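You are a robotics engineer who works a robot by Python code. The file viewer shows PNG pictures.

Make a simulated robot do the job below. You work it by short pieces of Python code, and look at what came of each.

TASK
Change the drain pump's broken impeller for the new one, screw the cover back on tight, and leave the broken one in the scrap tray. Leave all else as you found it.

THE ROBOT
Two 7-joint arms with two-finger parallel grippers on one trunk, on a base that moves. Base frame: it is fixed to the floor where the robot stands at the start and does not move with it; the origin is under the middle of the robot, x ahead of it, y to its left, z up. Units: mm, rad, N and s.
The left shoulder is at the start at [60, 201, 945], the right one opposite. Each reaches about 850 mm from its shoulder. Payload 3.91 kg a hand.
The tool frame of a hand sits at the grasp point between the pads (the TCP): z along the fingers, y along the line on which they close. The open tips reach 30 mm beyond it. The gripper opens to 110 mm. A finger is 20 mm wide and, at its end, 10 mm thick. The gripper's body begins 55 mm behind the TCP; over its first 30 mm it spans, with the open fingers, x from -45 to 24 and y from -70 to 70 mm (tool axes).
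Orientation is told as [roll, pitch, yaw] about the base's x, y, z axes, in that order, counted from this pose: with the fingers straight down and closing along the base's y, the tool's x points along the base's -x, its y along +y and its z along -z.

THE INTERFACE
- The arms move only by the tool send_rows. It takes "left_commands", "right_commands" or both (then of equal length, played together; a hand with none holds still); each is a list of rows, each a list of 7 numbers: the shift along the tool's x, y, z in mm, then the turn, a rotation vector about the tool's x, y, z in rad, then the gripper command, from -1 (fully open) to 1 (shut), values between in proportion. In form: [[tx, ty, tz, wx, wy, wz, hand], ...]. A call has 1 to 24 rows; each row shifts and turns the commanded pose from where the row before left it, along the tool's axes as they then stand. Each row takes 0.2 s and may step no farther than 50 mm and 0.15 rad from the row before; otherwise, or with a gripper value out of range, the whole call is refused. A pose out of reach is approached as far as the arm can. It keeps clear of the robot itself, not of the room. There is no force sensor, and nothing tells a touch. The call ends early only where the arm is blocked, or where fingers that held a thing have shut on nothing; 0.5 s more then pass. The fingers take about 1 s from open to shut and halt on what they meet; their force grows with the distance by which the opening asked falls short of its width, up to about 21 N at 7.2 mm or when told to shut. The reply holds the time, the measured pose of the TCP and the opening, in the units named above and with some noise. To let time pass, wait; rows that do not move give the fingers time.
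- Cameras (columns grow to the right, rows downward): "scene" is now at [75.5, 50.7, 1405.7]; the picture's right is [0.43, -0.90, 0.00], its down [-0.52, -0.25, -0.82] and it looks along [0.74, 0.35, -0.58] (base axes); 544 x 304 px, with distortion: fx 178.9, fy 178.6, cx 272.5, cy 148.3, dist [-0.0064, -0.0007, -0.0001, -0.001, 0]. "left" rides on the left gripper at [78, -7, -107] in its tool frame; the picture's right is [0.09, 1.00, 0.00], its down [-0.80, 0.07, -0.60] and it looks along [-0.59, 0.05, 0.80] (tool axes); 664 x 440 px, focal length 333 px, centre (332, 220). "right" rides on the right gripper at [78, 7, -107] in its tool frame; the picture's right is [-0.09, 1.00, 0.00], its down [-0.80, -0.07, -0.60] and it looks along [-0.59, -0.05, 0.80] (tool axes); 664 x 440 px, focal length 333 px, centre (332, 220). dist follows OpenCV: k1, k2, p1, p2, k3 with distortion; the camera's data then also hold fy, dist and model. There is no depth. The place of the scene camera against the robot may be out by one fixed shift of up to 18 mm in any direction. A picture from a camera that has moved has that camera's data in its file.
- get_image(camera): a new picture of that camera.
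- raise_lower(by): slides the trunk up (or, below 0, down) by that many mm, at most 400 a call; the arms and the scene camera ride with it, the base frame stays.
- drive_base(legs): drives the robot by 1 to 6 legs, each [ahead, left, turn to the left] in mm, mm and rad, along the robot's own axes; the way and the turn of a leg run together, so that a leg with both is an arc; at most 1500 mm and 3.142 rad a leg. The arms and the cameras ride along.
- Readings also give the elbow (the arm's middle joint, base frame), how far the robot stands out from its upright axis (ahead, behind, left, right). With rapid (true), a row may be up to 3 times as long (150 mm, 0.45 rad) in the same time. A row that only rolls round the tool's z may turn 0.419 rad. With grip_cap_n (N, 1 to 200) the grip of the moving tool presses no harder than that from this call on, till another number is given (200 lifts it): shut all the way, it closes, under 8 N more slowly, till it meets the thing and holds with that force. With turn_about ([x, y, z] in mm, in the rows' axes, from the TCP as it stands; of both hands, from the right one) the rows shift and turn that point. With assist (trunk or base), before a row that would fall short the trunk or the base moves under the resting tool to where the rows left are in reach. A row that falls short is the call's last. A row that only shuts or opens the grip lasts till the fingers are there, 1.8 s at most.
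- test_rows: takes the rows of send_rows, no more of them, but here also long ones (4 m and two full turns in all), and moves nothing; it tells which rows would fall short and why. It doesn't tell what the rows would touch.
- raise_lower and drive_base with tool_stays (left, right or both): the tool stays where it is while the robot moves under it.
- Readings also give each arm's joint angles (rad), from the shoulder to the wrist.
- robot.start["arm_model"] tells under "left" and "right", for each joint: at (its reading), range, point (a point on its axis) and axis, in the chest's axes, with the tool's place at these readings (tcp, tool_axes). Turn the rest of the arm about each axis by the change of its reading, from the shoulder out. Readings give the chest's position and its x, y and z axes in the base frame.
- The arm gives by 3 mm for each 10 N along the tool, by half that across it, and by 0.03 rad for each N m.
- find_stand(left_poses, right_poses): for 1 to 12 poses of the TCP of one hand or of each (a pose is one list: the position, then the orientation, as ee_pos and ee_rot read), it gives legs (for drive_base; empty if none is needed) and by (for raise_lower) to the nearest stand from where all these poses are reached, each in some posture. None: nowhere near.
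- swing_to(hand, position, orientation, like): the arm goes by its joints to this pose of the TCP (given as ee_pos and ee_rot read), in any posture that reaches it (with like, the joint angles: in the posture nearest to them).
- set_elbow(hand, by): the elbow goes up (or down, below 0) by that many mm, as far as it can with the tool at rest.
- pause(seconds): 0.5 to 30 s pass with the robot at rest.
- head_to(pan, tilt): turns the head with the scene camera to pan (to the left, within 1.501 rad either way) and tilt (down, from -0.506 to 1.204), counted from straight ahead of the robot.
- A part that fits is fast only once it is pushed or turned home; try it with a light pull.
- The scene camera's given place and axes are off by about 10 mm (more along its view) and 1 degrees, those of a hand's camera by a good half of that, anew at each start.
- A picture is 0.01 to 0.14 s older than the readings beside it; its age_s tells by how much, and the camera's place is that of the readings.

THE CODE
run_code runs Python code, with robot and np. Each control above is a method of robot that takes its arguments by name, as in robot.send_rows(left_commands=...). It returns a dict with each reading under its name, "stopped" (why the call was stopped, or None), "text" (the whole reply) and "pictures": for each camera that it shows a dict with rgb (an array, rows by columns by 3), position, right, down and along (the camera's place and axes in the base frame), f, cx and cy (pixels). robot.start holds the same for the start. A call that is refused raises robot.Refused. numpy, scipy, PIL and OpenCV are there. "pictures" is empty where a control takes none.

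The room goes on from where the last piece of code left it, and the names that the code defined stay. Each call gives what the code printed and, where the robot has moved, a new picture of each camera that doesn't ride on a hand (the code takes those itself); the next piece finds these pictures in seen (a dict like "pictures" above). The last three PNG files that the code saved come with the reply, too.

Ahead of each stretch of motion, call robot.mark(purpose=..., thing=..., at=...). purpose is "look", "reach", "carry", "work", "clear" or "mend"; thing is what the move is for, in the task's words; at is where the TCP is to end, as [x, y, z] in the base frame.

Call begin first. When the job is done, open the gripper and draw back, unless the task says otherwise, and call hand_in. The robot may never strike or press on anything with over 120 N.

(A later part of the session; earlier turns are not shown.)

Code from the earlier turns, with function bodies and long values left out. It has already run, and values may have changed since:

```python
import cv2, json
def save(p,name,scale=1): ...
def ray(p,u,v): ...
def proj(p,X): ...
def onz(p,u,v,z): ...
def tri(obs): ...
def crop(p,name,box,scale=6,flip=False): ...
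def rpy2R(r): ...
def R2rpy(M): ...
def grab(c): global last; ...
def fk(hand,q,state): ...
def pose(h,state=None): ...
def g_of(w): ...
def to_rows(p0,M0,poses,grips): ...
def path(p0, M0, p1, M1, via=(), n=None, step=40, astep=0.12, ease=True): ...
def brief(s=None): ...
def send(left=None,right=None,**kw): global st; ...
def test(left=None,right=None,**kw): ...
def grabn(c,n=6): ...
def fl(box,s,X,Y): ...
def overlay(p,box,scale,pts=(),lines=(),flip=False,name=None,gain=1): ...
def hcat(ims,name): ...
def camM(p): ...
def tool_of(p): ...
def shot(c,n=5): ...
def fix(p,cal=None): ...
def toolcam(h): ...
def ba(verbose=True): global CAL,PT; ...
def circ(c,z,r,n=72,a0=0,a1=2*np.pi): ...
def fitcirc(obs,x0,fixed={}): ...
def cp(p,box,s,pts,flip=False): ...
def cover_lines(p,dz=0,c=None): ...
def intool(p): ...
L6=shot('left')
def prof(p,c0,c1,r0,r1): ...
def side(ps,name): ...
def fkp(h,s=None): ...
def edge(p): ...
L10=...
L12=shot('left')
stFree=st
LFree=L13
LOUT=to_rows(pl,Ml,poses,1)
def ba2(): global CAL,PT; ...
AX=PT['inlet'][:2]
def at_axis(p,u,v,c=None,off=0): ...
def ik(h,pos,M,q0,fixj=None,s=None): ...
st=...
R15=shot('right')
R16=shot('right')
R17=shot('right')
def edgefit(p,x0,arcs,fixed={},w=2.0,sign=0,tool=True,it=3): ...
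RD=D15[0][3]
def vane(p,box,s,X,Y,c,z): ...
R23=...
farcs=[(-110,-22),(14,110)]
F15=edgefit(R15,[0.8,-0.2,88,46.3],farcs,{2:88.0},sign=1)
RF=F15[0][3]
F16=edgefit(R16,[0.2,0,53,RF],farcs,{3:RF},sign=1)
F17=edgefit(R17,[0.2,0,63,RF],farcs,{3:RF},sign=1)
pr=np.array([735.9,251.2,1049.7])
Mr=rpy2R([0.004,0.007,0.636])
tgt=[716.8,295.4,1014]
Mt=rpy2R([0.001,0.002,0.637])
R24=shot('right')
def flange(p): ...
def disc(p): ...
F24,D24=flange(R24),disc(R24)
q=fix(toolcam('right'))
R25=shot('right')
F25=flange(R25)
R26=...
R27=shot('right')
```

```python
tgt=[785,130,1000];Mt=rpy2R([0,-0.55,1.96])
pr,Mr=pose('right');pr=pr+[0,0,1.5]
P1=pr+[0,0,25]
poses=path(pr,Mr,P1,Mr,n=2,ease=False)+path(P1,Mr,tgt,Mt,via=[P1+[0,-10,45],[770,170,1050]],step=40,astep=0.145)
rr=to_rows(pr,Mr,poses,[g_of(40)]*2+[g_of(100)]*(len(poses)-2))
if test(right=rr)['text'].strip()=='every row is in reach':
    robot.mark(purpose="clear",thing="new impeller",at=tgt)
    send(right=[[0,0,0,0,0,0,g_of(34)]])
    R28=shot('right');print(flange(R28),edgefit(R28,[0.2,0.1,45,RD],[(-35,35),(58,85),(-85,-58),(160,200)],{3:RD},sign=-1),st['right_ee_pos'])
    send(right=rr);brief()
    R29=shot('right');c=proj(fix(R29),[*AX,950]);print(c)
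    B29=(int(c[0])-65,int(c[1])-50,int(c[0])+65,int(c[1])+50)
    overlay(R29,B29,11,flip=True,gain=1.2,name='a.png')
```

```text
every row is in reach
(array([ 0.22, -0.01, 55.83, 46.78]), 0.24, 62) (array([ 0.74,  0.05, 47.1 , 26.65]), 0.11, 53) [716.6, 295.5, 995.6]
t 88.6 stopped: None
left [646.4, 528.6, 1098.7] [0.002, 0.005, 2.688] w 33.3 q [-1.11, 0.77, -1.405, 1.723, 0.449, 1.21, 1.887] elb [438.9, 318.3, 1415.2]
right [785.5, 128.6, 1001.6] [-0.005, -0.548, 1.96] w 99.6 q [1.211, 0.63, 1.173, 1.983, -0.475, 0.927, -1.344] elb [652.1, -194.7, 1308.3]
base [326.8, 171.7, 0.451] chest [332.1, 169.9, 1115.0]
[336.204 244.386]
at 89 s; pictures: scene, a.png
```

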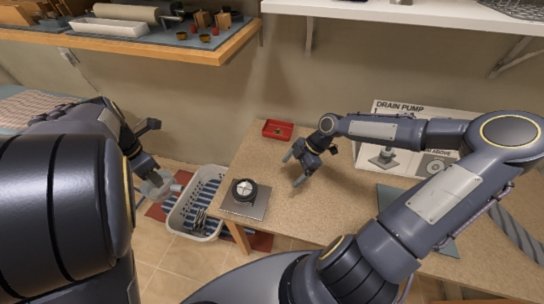

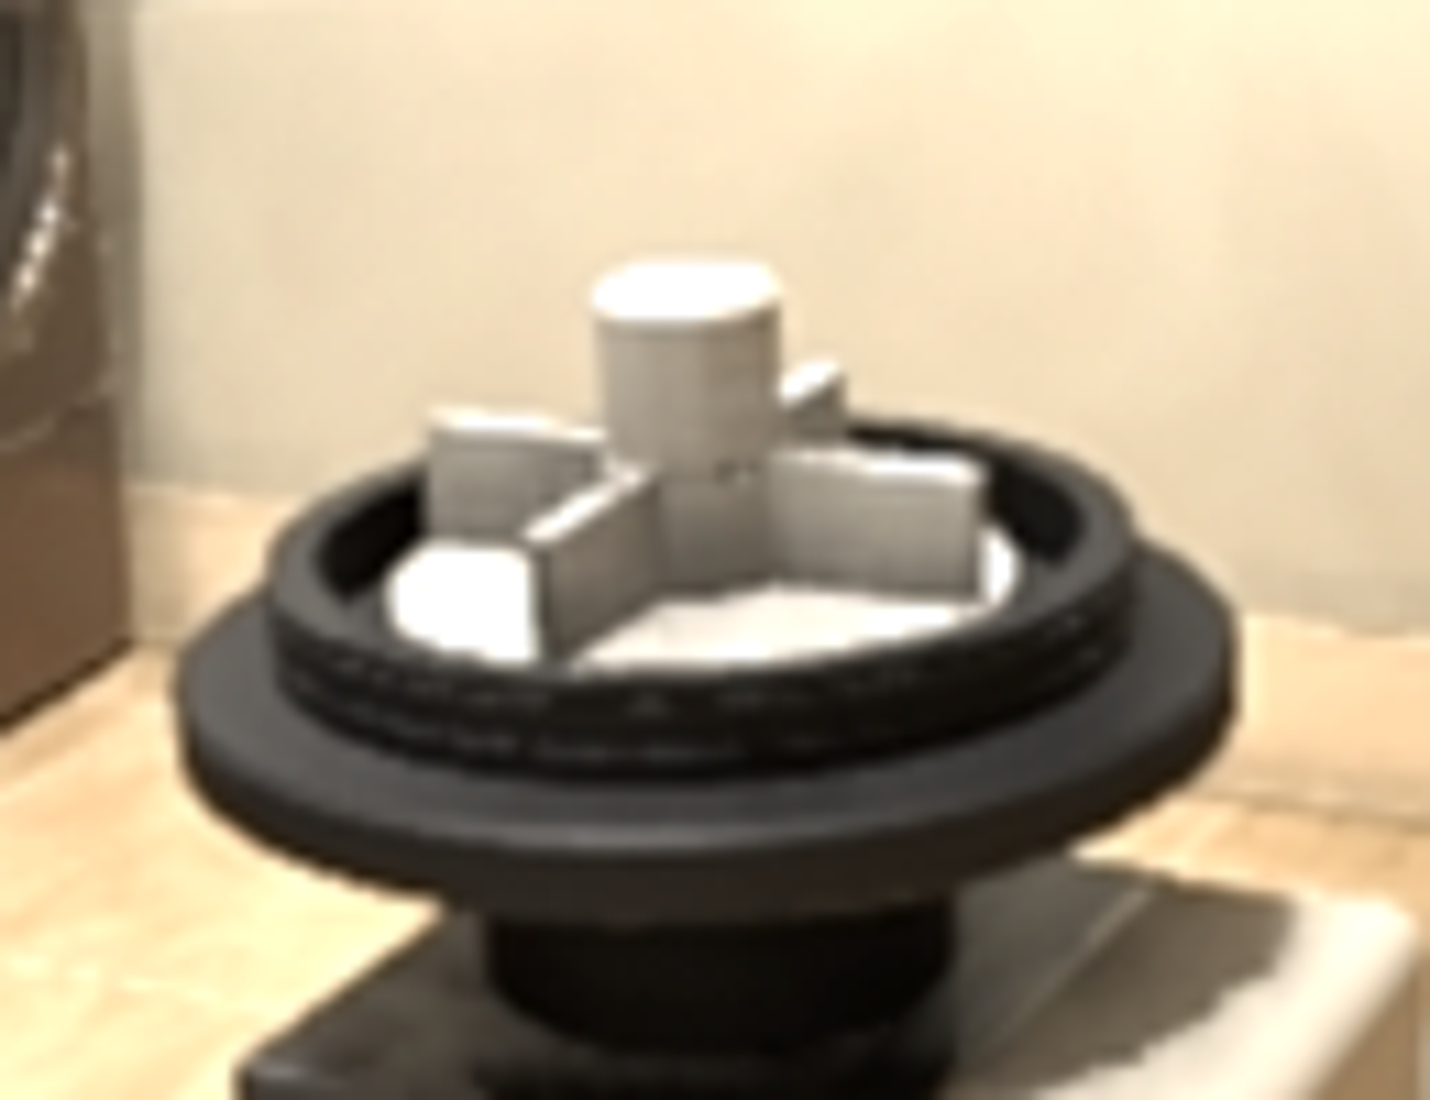

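```python
print('hub top',at_axis(R29,*fl(B29,11,685,290)),'flange',at_axis(R29,*fl(B29,11,173,700)),at_axis(R29,*fl(B29,11,1238,635)))
back=[[-r_[0],-r_[1],-r_[2],0,0,0,1] for r_ in LOUT[::-1]]
back[-1][2]-=2
if test(back)['text'].strip()=='every row is in reach':
    robot.mark(purpose="carry",thing="pump cover",at=[717.3,295.5,1025])
    send(back);brief();print(fkp('left'),fkp('left',stFree))
    L30,R30=shot('left'),shot('right')
    for p in (LFree,L30,L12,L10,L6):
        t,M=tool_of(p);c=M.T@(np.r_[AX,940]-t)
        print(c,edgefit(p,[*c,RF],[(-85,-45),(40,75)],{3:RF},sign=1,w=2.5))
    hcat([overlay(p,(210,20,450,260),4) for p in (LFree,L30)],'a.png')
    overlay(R30,(260,190,420,300),8,flip=True,gain=1.3,name='b.png')
```

```text
hub top [716.172 294.802 972.638] flange [672.285 278.895 938.508] [760.063 310.711 939.246]
every row is in reach
t 91.2 stopped: None
left [716.3, 294.9, 1029.7] [0.002, 0.005, 2.688] w 33.3 q [-1.396, 1.121, -1.171, 1.651, 0.742, 1.176, 2.313] elb [444.1, 190.2, 1355.4]
right [785.6, 128.5, 1001.7] [-0.005, -0.548, 1.96] w 99.6 q [1.21, 0.628, 1.173, 1.983, -0.475, 0.927, -1.34] elb [651.7, -197.4, 1307.9]
base [326.8, 171.7, 0.451] chest [332.0, 168.3, 1113.9]
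(array([ 714.9,  293.8, 1030.1]), array([0.001, 0.003, 2.688])) (array([ 716.4,  295.3, 1029.9]), array([0.   , 0.005, 2.679]))
[ 0.251  0.276 87.671] (array([-0.76,  0.87, 82.92, 46.78]), 0.46, 26)
[ 0.715 -0.436 89.335] (array([ 0.01, -0.28, 90.03, 46.78]), 0.13, 25)
[-1.178  0.123 81.494] (array([-2.42, -0.11, 81.15, 46.78]), 0.15, 25)
[ 0.194 -0.946 80.376] (array([-2.11, -0.15, 80.28, 46.78]), 0.14, 25)
[-0.001  0.664 74.564] (array([-1.74,  0.11, 75.97, 46.78]), 0.12, 26)
at 91 s; pictures: scene, a.png, b.png
```

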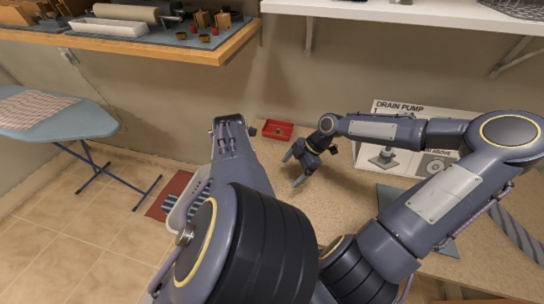

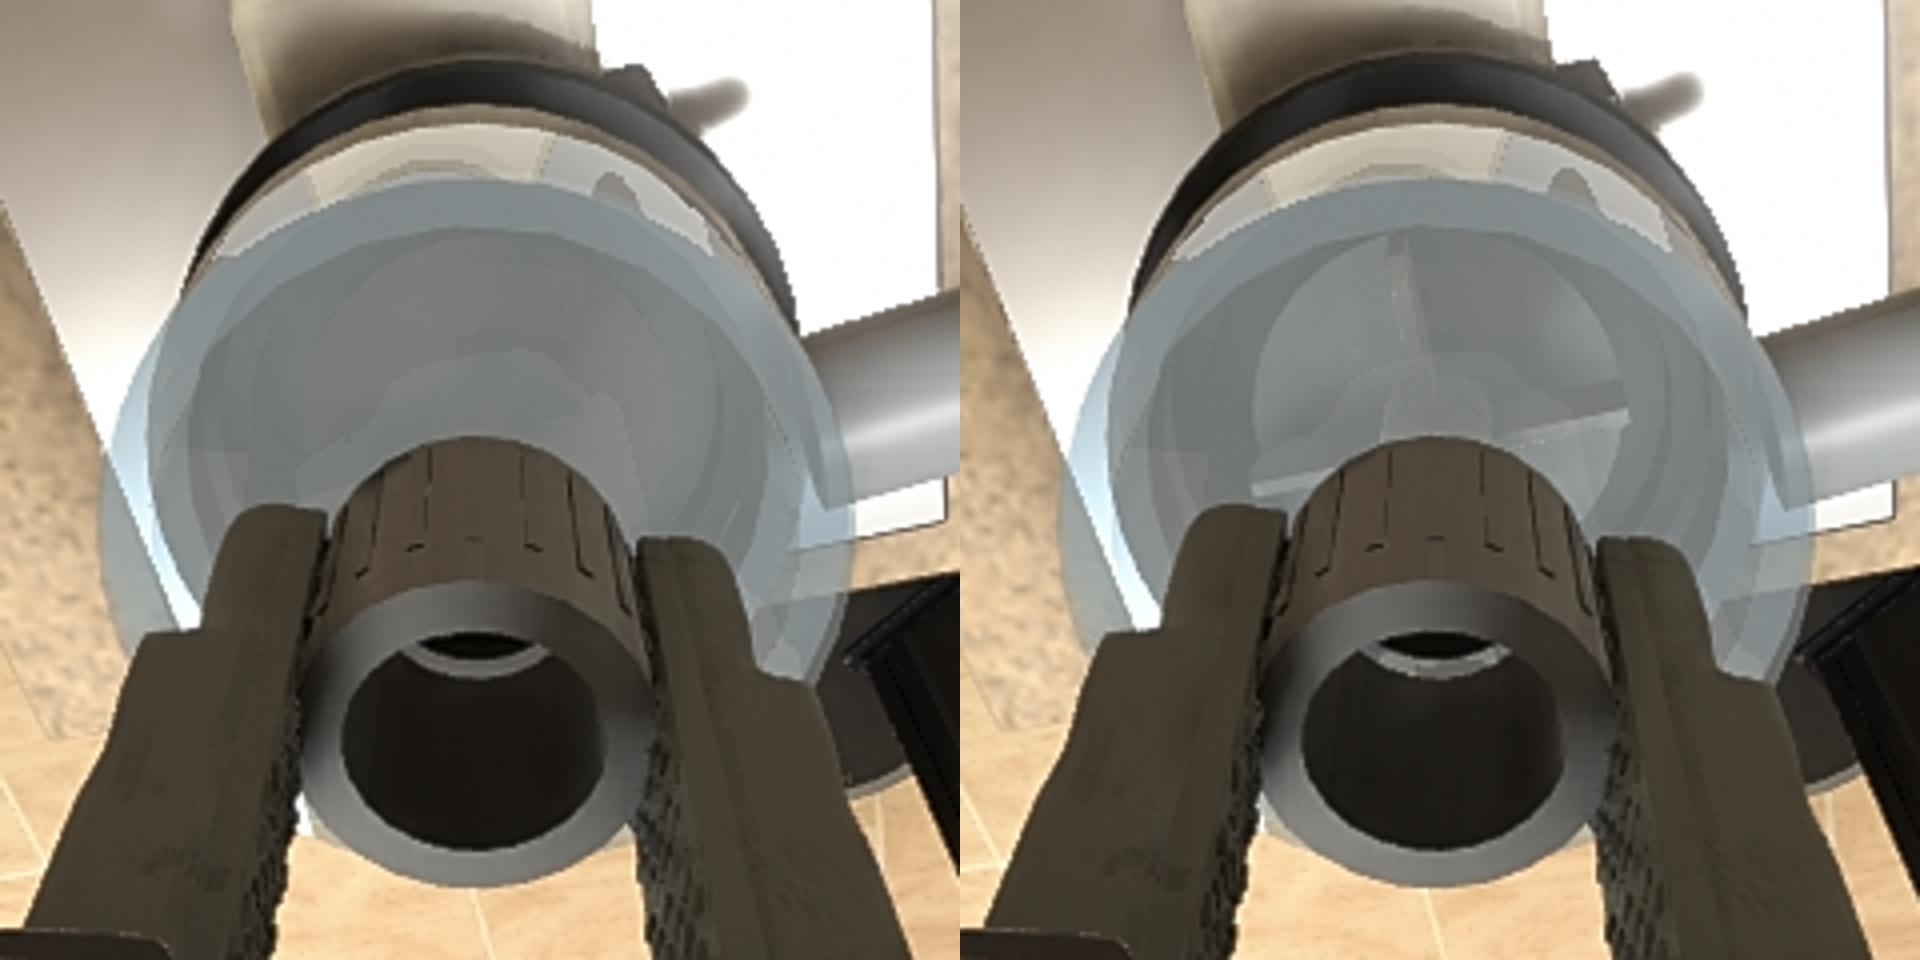

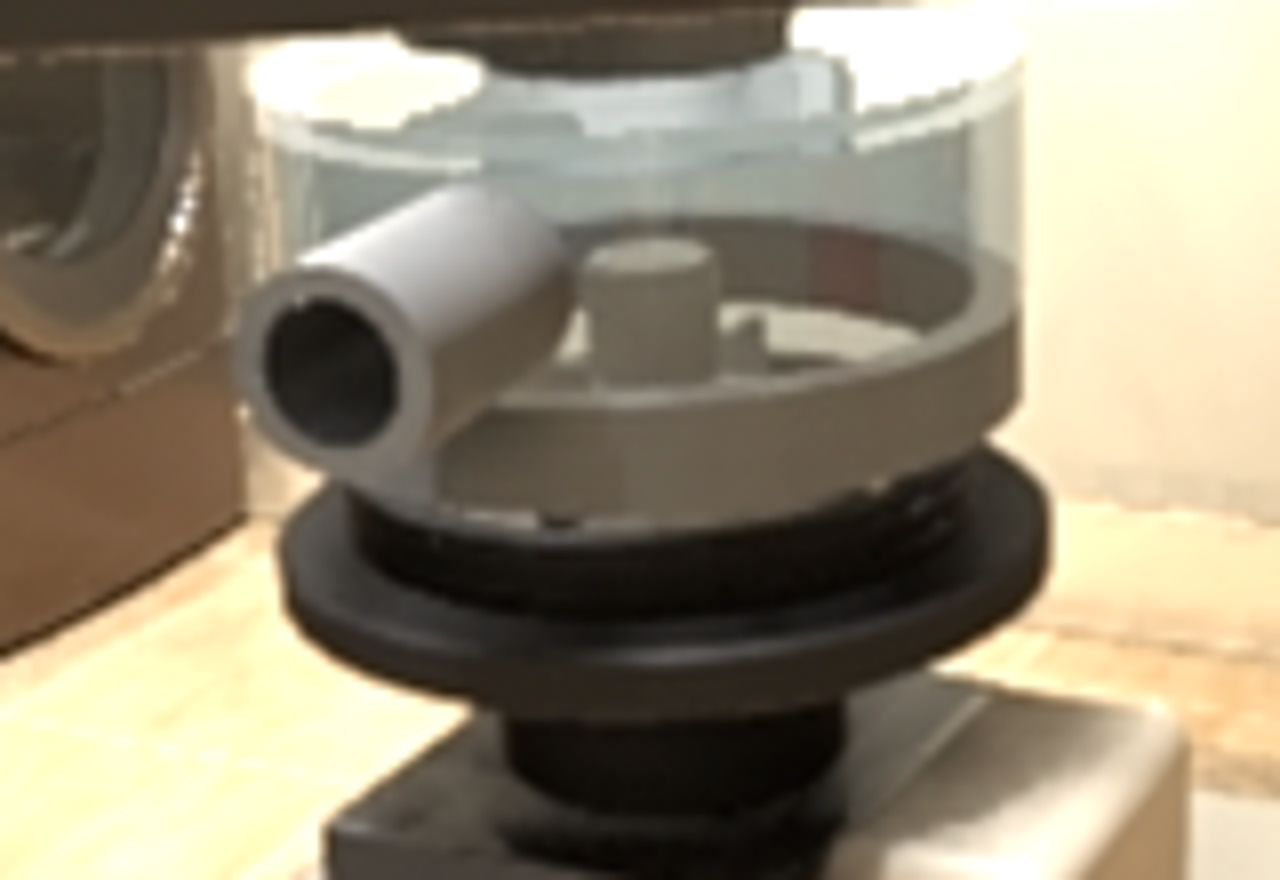

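```python
robot.mark(purpose="work",thing="pump cover",at=[717.3,295.5,1020])
send([[0,-0.2,2.5,0,0,0.12,1],[0,0,2.5,0,0,0,1],[0,0,2.2,0,0,0,1],[0,0,1.8,0,0,0,1]]);brief();print(fkp('left'))
R31,L31=shot('right'),shot('left')
SIDE2=[R30,R31]
def pr2(p):return prof(p,330,338,210,236).round()
print(pr2(R29));print(pr2(R30));print(pr2(R31))
def lflange(p):
    t,M=tool_of(p);c=M.T@(np.r_[AX,940]-t);return edgefit(p,[*c,RF],[(-85,-45),(40,75)],{3:RF},sign=1,w=2.5)
f=lflange(L31);print(f)
screwed=0
if not st['stopped'] and fkp('left')[0][2]<1026.2:
    send([[0,0,0.1,0,0,0.15,1]]*10);screwed+=1.5;brief();print(fkp('left'))
    SIDE2.append(shot('right'));print(pr2(SIDE2[-1]))
    L32=shot('left');hcat([overlay(p,(190,20,510,260),3) for p in (L31,L32)],'a.png')
side(SIDE2,'b.png')
```

```text
t 92.2 stopped: None
left [715.2, 295.7, 1024.5] [0.002, 0.001, 2.565] w 33.3 q [-1.377, 1.11, -1.134, 1.649, 0.719, 1.152, 2.206] elb [449.5, 196.5, 1358.0]
right [785.3, 128.3, 1001.7] [-0.005, -0.548, 1.96] w 99.6 q [1.208, 0.63, 1.171, 1.981, -0.476, 0.927, -1.34] elb [653.5, -196.6, 1309.2]
base [326.8, 171.7, 0.451] chest [332.0, 168.7, 1114.9]
(array([ 716.3,  294. , 1025.9]), array([0.001, 0.   , 2.563]))
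[ 25.  30.  30.  30.  29.  28.  38.  67.  74.  56.  51.  51.  38.  15.
  11.  19.  17.  14.  15.  21.  29.  29.  54. 130. 214. 216.]
[25. 30. 29. 29. 29. 28. 36. 60. 64. 38. 26. 28. 19.  8.  7. 10. 11. 12.
 13. 15. 16. 17. 24. 44. 71. 74.]
[26. 30. 29. 29. 29. 27. 38. 66. 68. 39. 27. 28. 17.  5.  4.  4.  2. 12.
 49. 79. 79. 76. 76. 76. 76. 75.]
(array([-0.36, -0.22, 83.43, 46.78]), 0.2, 26)
t 94.6 stopped: None
left [718.5, 295.9, 1024.1] [0.001, 0.001, 1.073] w 33.3 q [-1.208, 0.909, -0.792, 1.649, 0.367, 1.009, 0.974] elb [453.7, 273.1, 1394.9]
right [785.0, 128.4, 1001.8] [-0.007, -0.548, 1.96] w 99.6 q [1.208, 0.63, 1.171, 1.981, -0.476, 0.927, -1.34] elb [655.1, -193.8, 1307.9]
base [326.8, 171.7, 0.451] chest [331.7, 168.9, 1114.7]
(array([ 716.6,  294.7, 1024.5]), array([-0.   , -0.   ,  1.072]))
[27. 28. 28. 28. 28. 27. 35. 55. 50. 29. 24. 24. 11.  3.  2.  1. 24. 60.
 77. 76. 75. 76. 76. 76. 76. 76.]
at 95 s; pictures: scene, a.png, b.png
```

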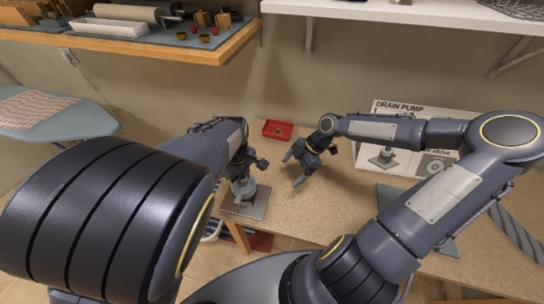

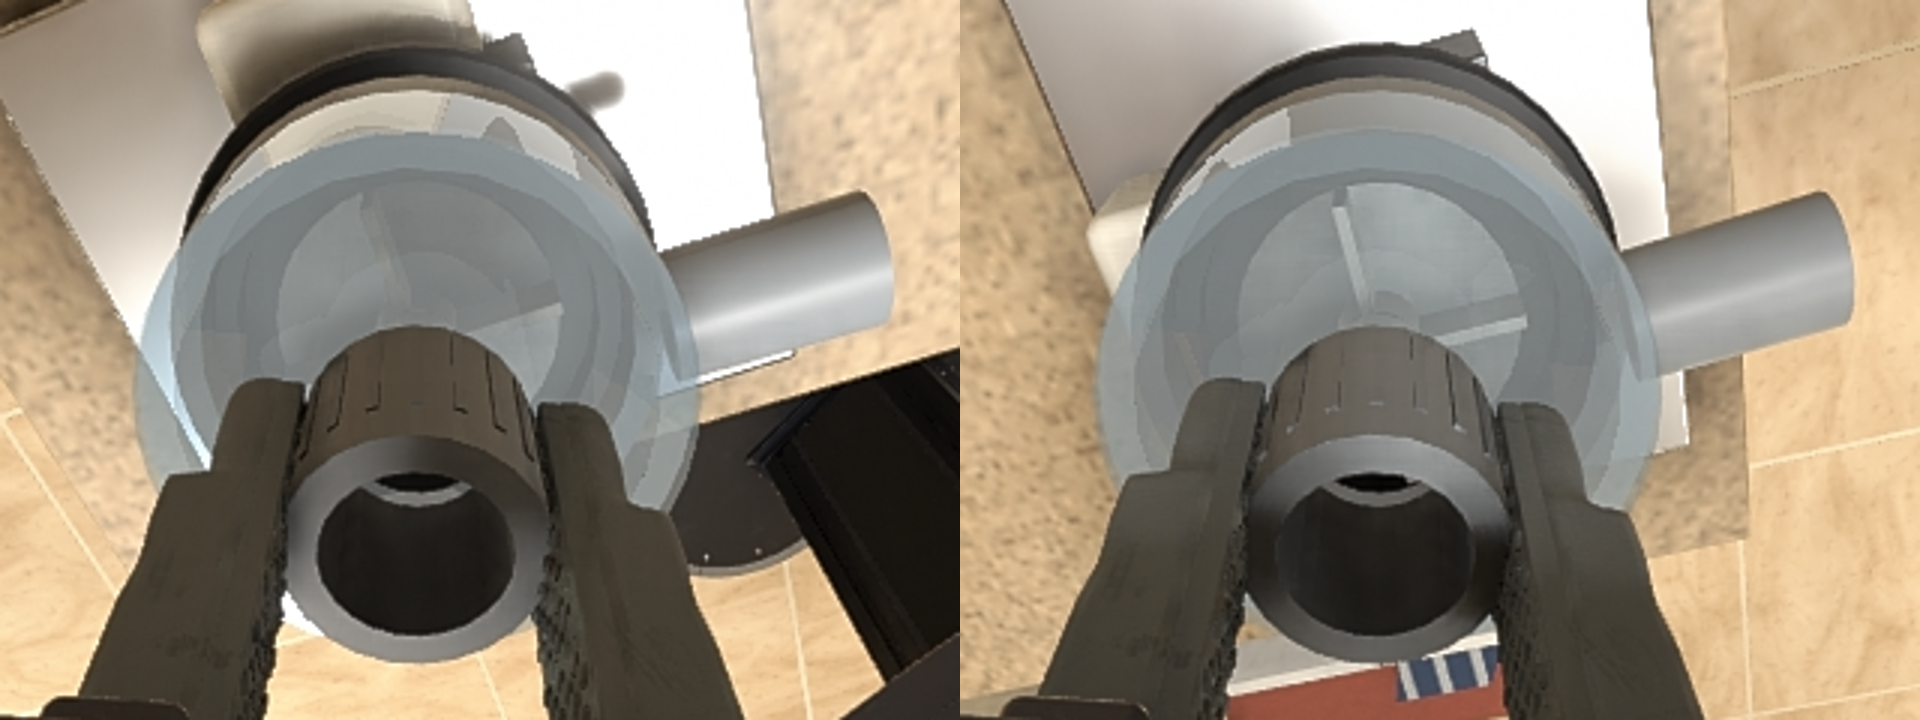

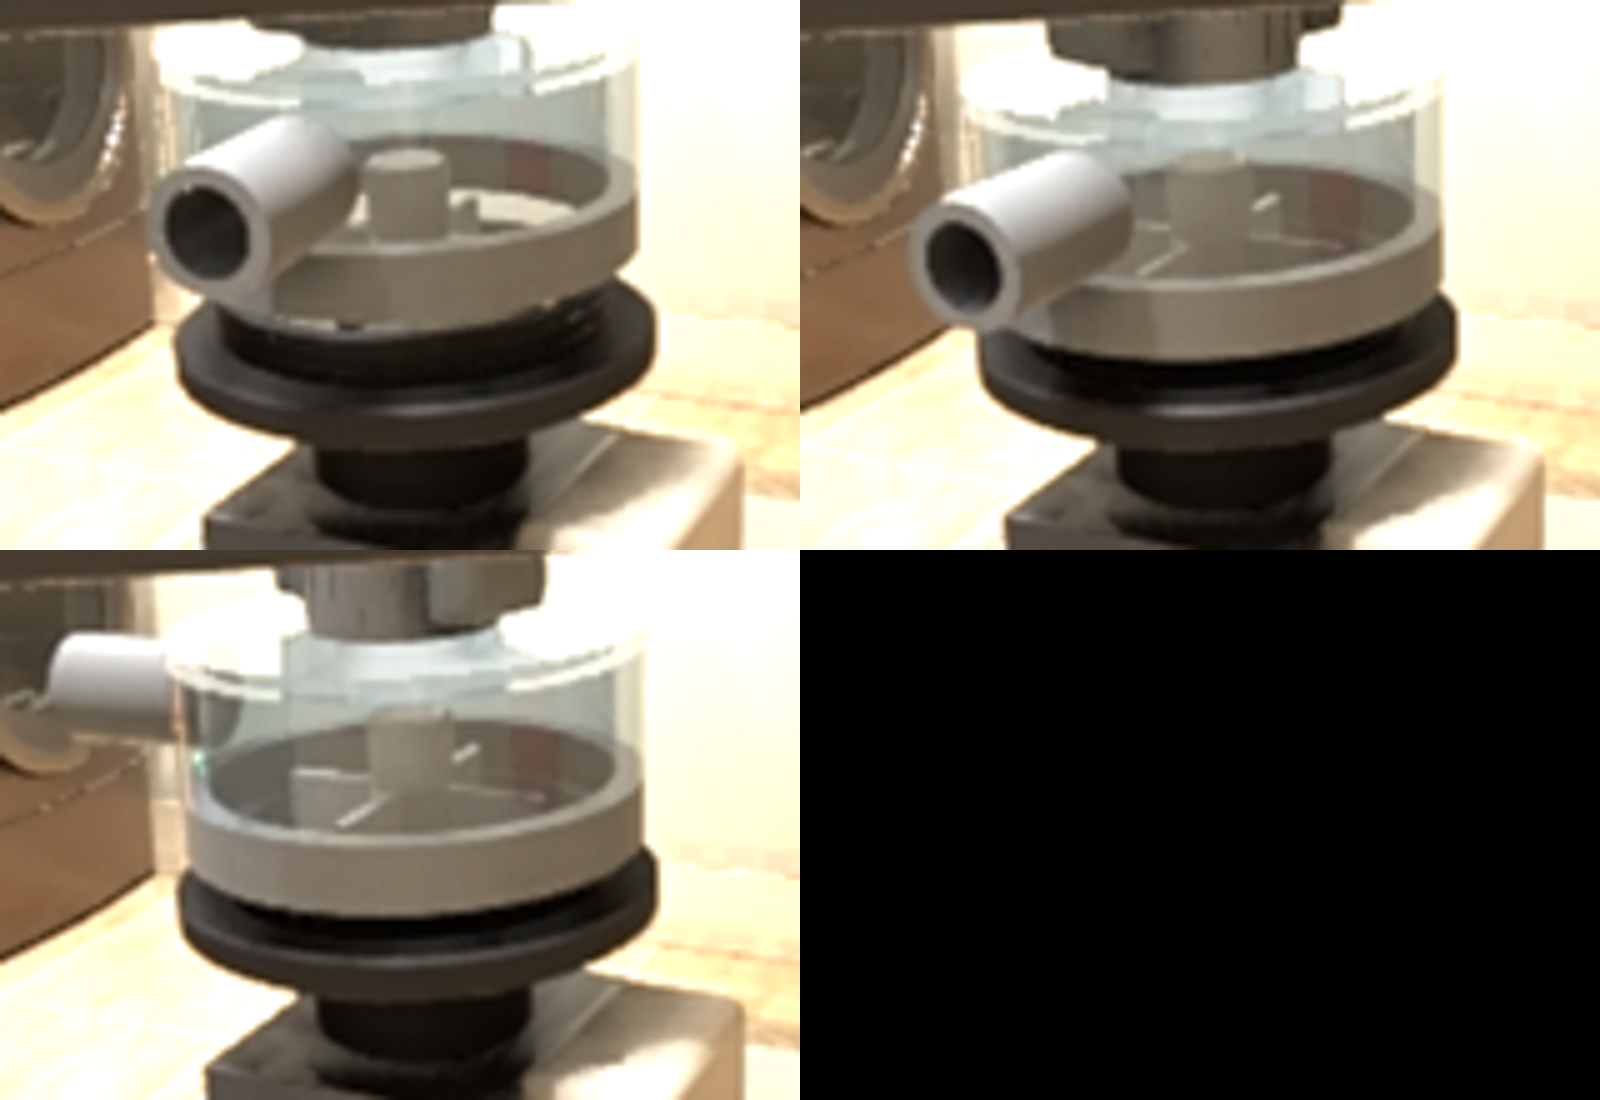

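```python
rows=[[0,0,0.3,0,0,0.15,1]]+[[0,0,0,0,0,0.25,1]]*18+[[0,0,0.1,0,0,0.15,1]]
if test(rows)['text'].strip()=='every row is in reach':
    send(rows);screwed+=4.8;brief();print(fkp('left'))
    SIDE2.append(shot('right'));print(pr2(SIDE2[-1]))
    L33=shot('left');hcat([overlay(p,(190,20,510,260),3,proj(fix(p),[PT[k] for k in 'ABCD'])) for p in (L31,L33)],'a.png')
    side(SIDE2[-2:],'b.png')
    test([[0,0,0,0,0,0.1,1]]*8)
```

```text
every row is in reach
t 99.0 stopped: None
left [717.0, 296.1, 1020.1] [0.0, 0.001, 2.549] w 33.3 q [-0.339, 0.805, 0.497, 1.66, -0.686, 1.119, -3.019] elb [500.0, 480.2, 1362.9]
right [785.7, 128.3, 1001.8] [-0.005, -0.548, 1.96] w 99.6 q [1.211, 0.627, 1.175, 1.983, -0.473, 0.929, -1.342] elb [652.4, -197.7, 1310.0]
base [326.9, 171.7, 0.451] chest [333.0, 168.5, 1113.9]
(array([ 715.7,  294.1, 1020.8]), array([-0.002, -0.001,  2.547]))
[29. 33. 33. 32. 32. 30. 42. 70. 70. 40. 28. 28. 13. 32. 70. 78. 77. 77.
 78. 78. 79. 79. 79. 79. 79. 79.]
left hand would fall short: row 5, 6, 7, 8 (row 5: joint 6, 7 at its end (1 is at the shoulder); short by 2.0 mm and 0.105 rad; another posture of the arm reaches the last pose; with assist the robot looks for a place from which the rows are in reach)
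at 99 s; pictures: scene, a.png, b.png
```

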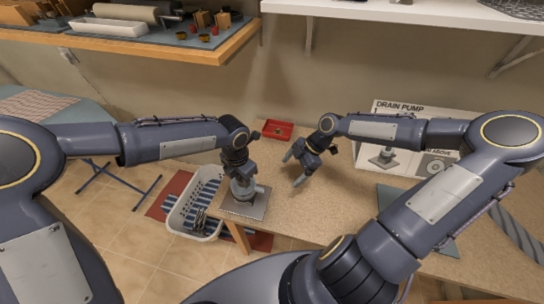

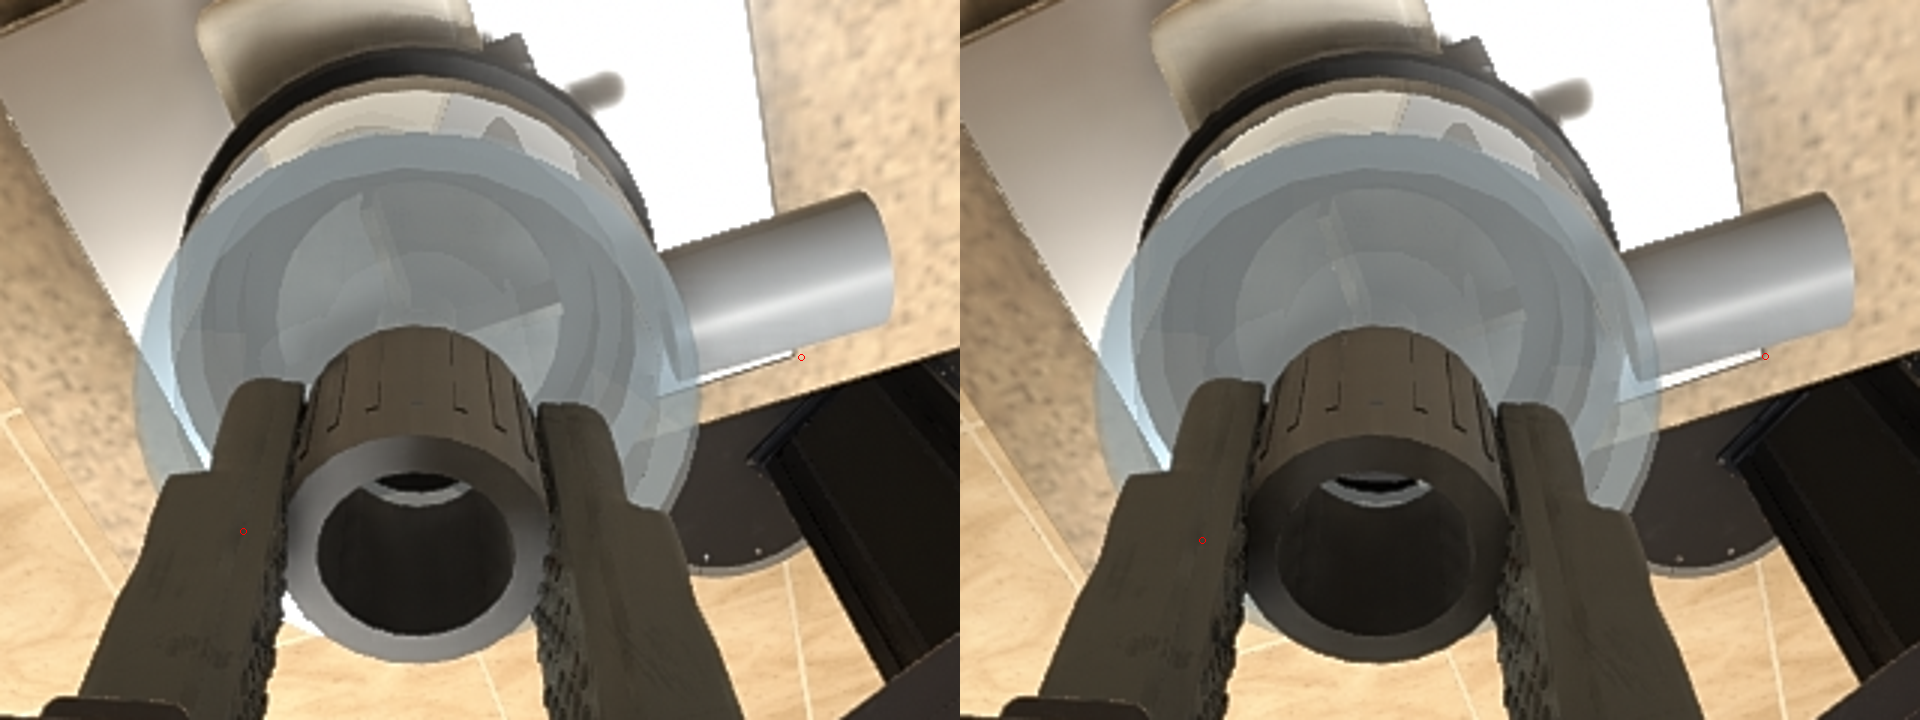

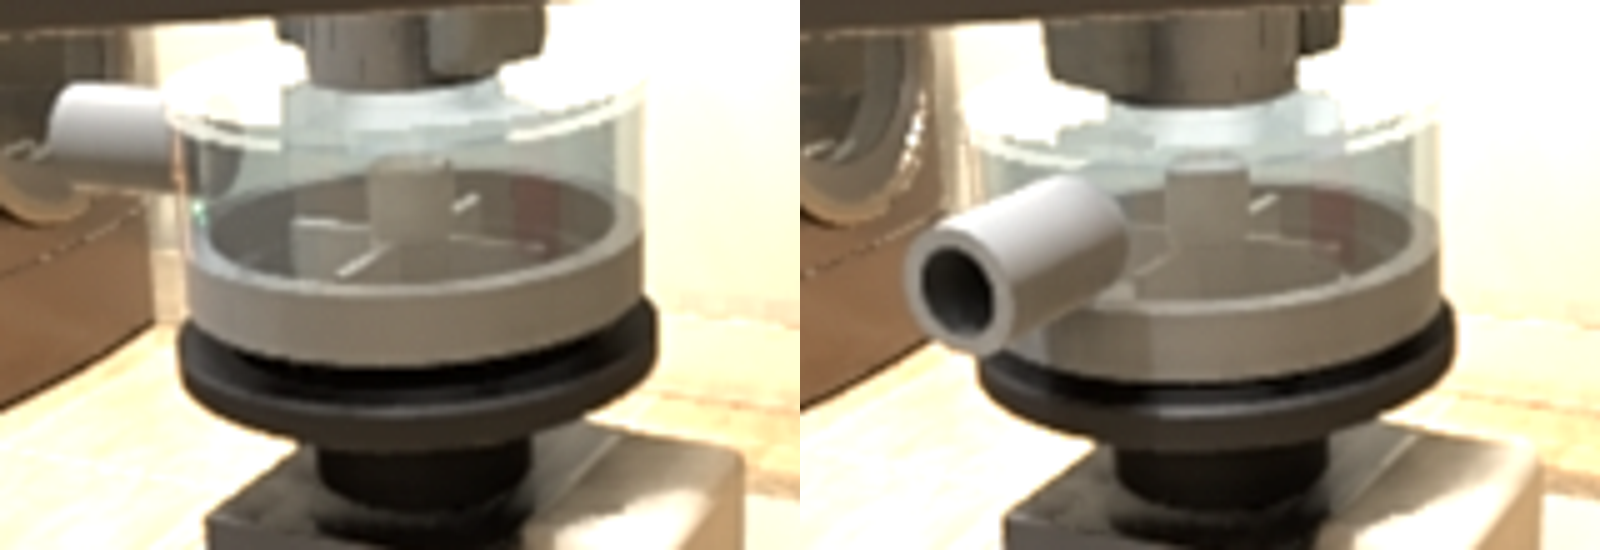

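```python
go=g_of(50)
rows=[[0,0,0,0,0,0,go],[0,0,1.0,0,0,-0.14,go]]+[[0,0,0,0,0,-a,go] for a in [0.3]+[0.4]*15+[0.26]]
if test(rows)['text'].strip()=='every row is in reach':
    robot.mark(purpose="reach",thing="pump cover",at=[717.3,295.5,1019.5])
    send(rows);brief();print(fkp('left'))
    L34=shot('left');print(lflange(L34))
    q=fix(toolcam('left'))
    print(edgefit(L34,[0,0,0,12.6],[(0,360)],{3:12.6},sign=1))
    overlay(L34,(190,20,510,260),4,[],[proj(q,circ((0,0),0,r)) for r in (12.6,17.6)],name='a.png')
```

```text
every row is in reach
t 103.7 stopped: None
left [715.9, 295.8, 1018.6] [-0.002, 0.006, 2.968] w 50.2 q [-1.353, 1.068, -1.063, 1.667, 0.656, 1.089, 2.655] elb [447.4, 213.4, 1367.5]
right [785.6, 128.6, 1001.6] [-0.005, -0.548, 1.96] w 99.6 q [1.208, 0.628, 1.171, 1.983, -0.476, 0.927, -1.34] elb [653.1, -197.4, 1306.3]
base [326.9, 171.8, 0.451] chest [332.7, 168.4, 1114.4]
(array([ 715.5,  294.2, 1019.1]), array([-0.005,  0.006,  2.968]))
(array([ 0.01,  1.03, 78.91, 46.78]), 0.1, 26)
(array([ 1.54,  0.71, -2.07, 12.6 ]), 0.09, 113)
at 104 s; pictures: scene, a.png
```

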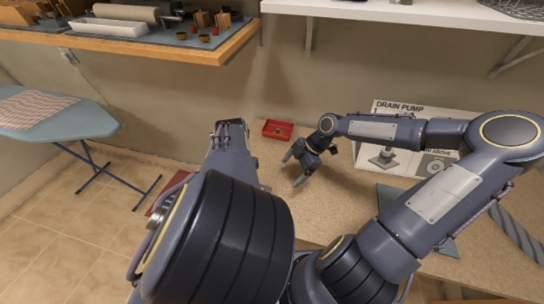

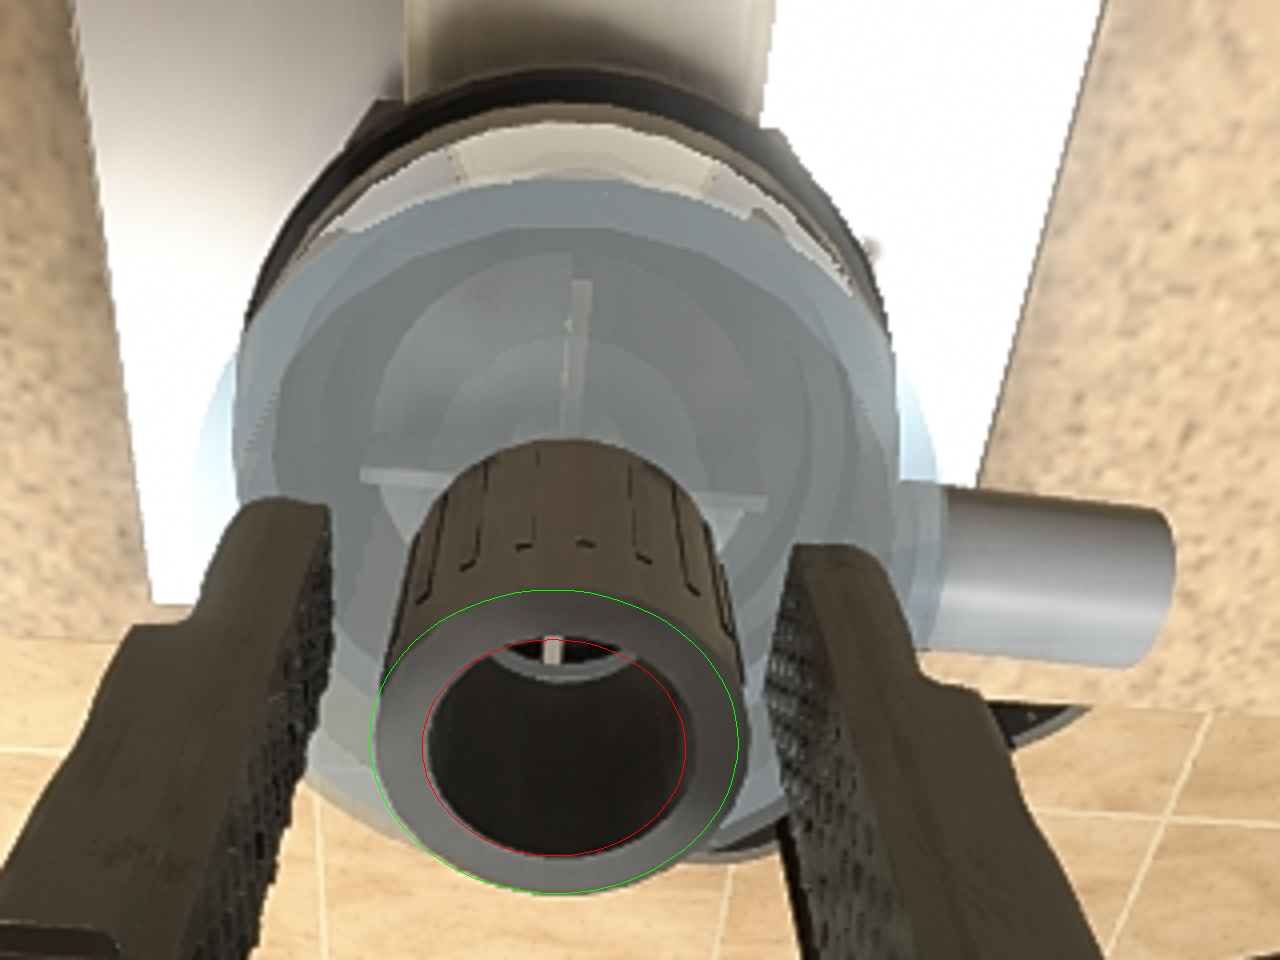

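```python
robot.mark(purpose="work",thing="pump cover",at=[717.3,295.5,1015.5])
rows=[[0,0,0,0,0,0,1],[0,0,1.5,0,0,0.15,1]]+[[0,0,0,0,0,0.28,1]]*10+[[0,0,1.5,0,0,0.15,1]]+[[0,0,0,0,0,0.28,1]]*10+[[0,0,1.0,0,0,0.14,1]]
if test(rows)['text'].strip()=='every row is in reach':
    send(rows);screwed+=6.04;brief();print(fkp('left'),screwed)
    SIDE2.append(shot('right'));print(pr2(SIDE2[-1]))
    L35=shot('left')
    if not st['stopped']:
        send([[0,0,0.1,0,0,0.08,1]]*4);screwed+=0.32;brief();print(fkp('left'),screwed)
        SIDE2.append(shot('right'));print(pr2(SIDE2[-1]))
    L36=shot('left')
    hcat([overlay(p,(190,20,510,260),3,proj(fix(p),[PT[k] for k in 'ABCD'])) for p in (L35,L36)],'a.png')
    side(SIDE2[-2:],'b.png')
```

```text
every row is in reach
t 109.3 stopped: None
left [717.0, 295.1, 1015.9] [0.0, 0.0, -3.072] w 35.6 q [-0.401, 0.794, 0.398, 1.665, -0.625, 1.07, -2.4] elb [500.3, 466.6, 1371.4]
right [785.5, 128.4, 1001.7] [-0.005, -0.548, 1.96] w 99.6 q [1.21, 0.628, 1.173, 1.983, -0.475, 0.927, -1.342] elb [653.7, -197.6, 1307.8]
base [326.8, 171.8, 0.451] chest [332.7, 168.4, 1114.1]
(array([ 715.8,  293.6, 1014.8]), array([-0.   ,  0.001, -3.073])) 12.34
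[24. 28. 28. 28. 28. 27. 31. 45. 48. 44. 55. 58. 59. 60. 60. 62. 65. 66.
 68. 69. 69. 69. 70. 71. 70. 72.]
t 110.5 stopped: None
left [717.2, 295.9, 1014.9] [-0.001, 0.003, 2.896] w 35.1 q [-0.367, 0.803, 0.447, 1.665, -0.663, 1.086, -2.688] elb [498.5, 476.9, 1363.4]
right [785.7, 128.3, 1001.5] [-0.005, -0.548, 1.96] w 99.6 q [1.21, 0.628, 1.173, 1.983, -0.475, 0.927, -1.342] elb [653.7, -197.6, 1307.8]
base [326.9, 171.7, 0.451] chest [333.0, 168.4, 1114.1]
(array([ 716.8,  294.3, 1015.3]), array([-0.002,  0.003,  2.897])) 12.66
[21. 29. 29. 29. 29. 28. 33. 55. 67. 54. 52. 56. 58. 59. 60. 61. 64. 66.
 68. 68. 69. 69. 69. 71. 71. 72.]
at 110 s; pictures: scene, a.png, b.png
```

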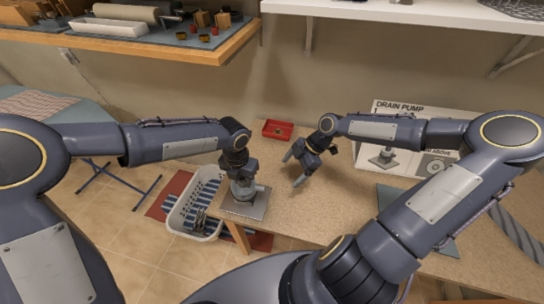

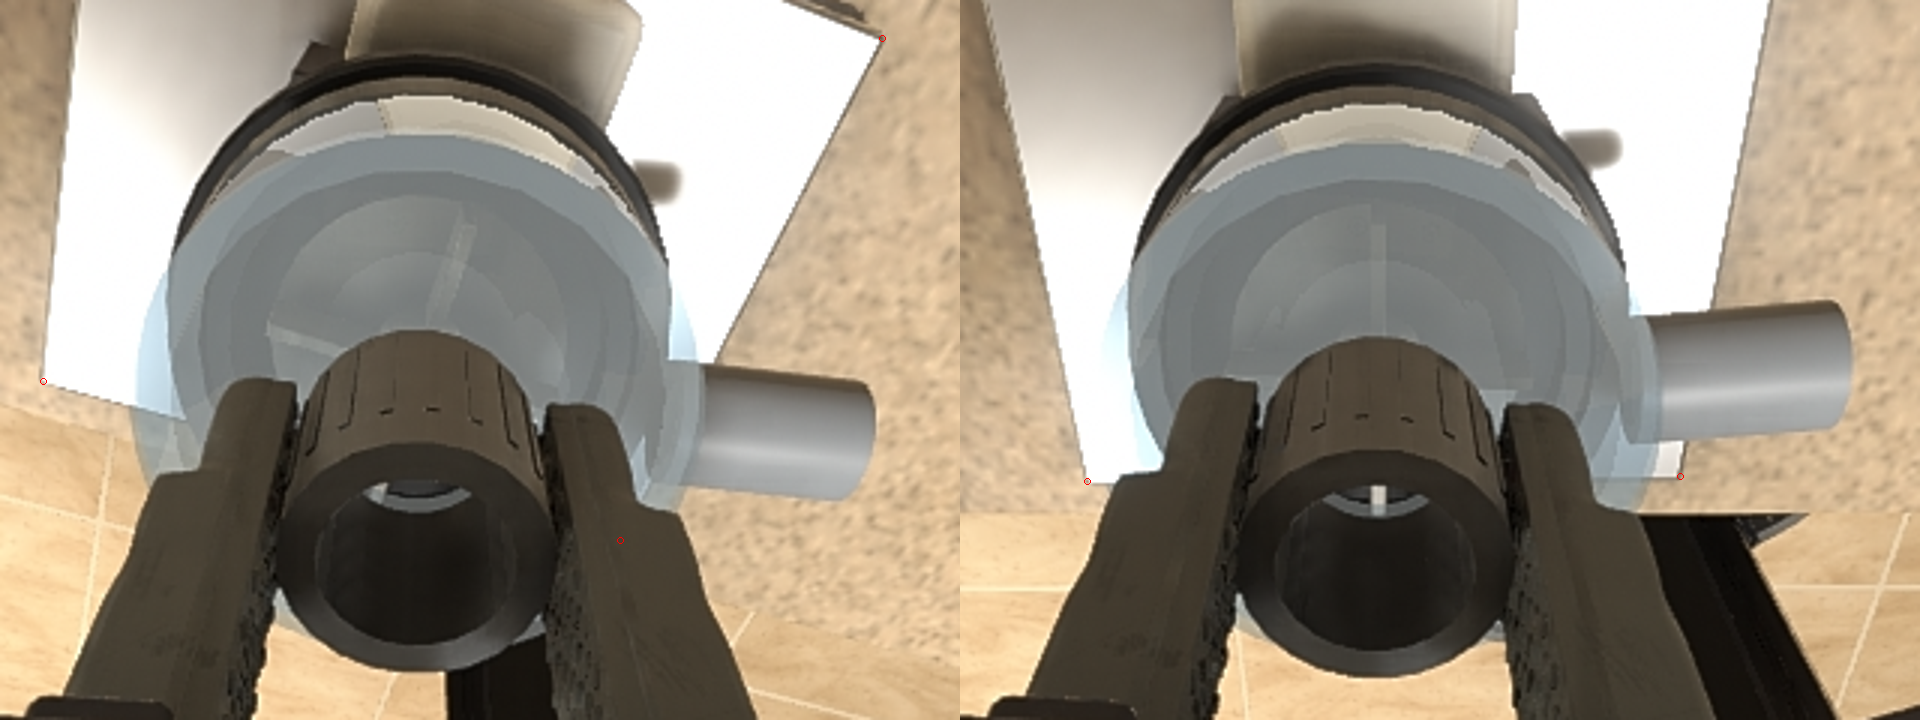

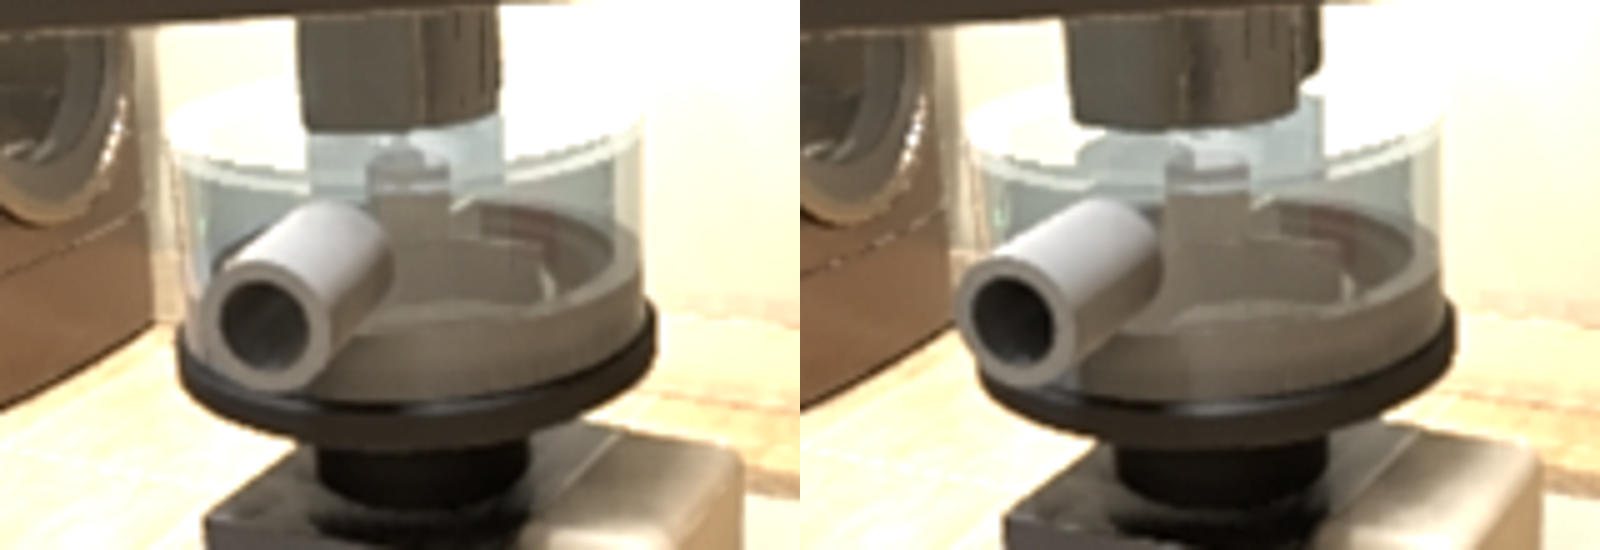

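```python
def outlet(p):
    g=p['rgb'][222:252,355:395].astype(float).mean(2)
    m=(g<75).astype(np.uint8);n,lab,stt,cen=cv2.connectedComponentsWithStats(m)
    i=min(range(1,n),key=lambda i:np.linalg.norm(cen[i]-[21,15])+(100 if stt[i,4]<80 else 0))
    return (cen[i]+[355,222]).round(2),int(stt[i,4])
print([outlet(p) for p in SIDE2[-2:]])
rows=[[0,0,0.05,0,0,0.075,1]]*4
if test(rows)['text'].strip()=='every row is in reach':
    send(rows);screwed+=0.3;brief();print(fkp('left'),screwed)
    SIDE2.append(shot('right'));print(pr2(SIDE2[-1]),outlet(SIDE2[-1]))
    L37=shot('left')
    hcat([overlay(p,(190,20,510,260),3,proj(fix(p),[PT[k] for k in 'ABCD'])) for p in (L36,L37)],'a.png')
    side(SIDE2[-2:],'b.png')
```

```text
[(array([366.67, 234.33]), 287), (array([376.76, 235.19]), 262)]
every row is in reach
t 111.7 stopped: None
left [716.9, 295.9, 1014.8] [0.0, 0.002, 2.597] w 33.1 q [-0.325, 0.822, 0.513, 1.663, -0.71, 1.11, -2.953] elb [505.9, 482.0, 1356.7]
right [785.4, 128.5, 1001.7] [-0.005, -0.548, 1.96] w 99.6 q [1.211, 0.628, 1.173, 1.983, -0.475, 0.927, -1.342] elb [651.4, -198.6, 1306.7]
base [326.8, 171.8, 0.451] chest [332.5, 168.8, 1114.1]
(array([ 716.6,  293.5, 1015.1]), array([-0.001,  0.004,  2.597])) 12.96
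[27. 32. 31. 31. 30. 29. 39. 64. 66. 54. 62. 64. 65. 66. 67. 69. 71. 73.
 74. 75. 76. 76. 76. 78. 79. 81.] (array([383.11, 235.56]), 236)
at 112 s; pictures: scene, a.png, b.png
```

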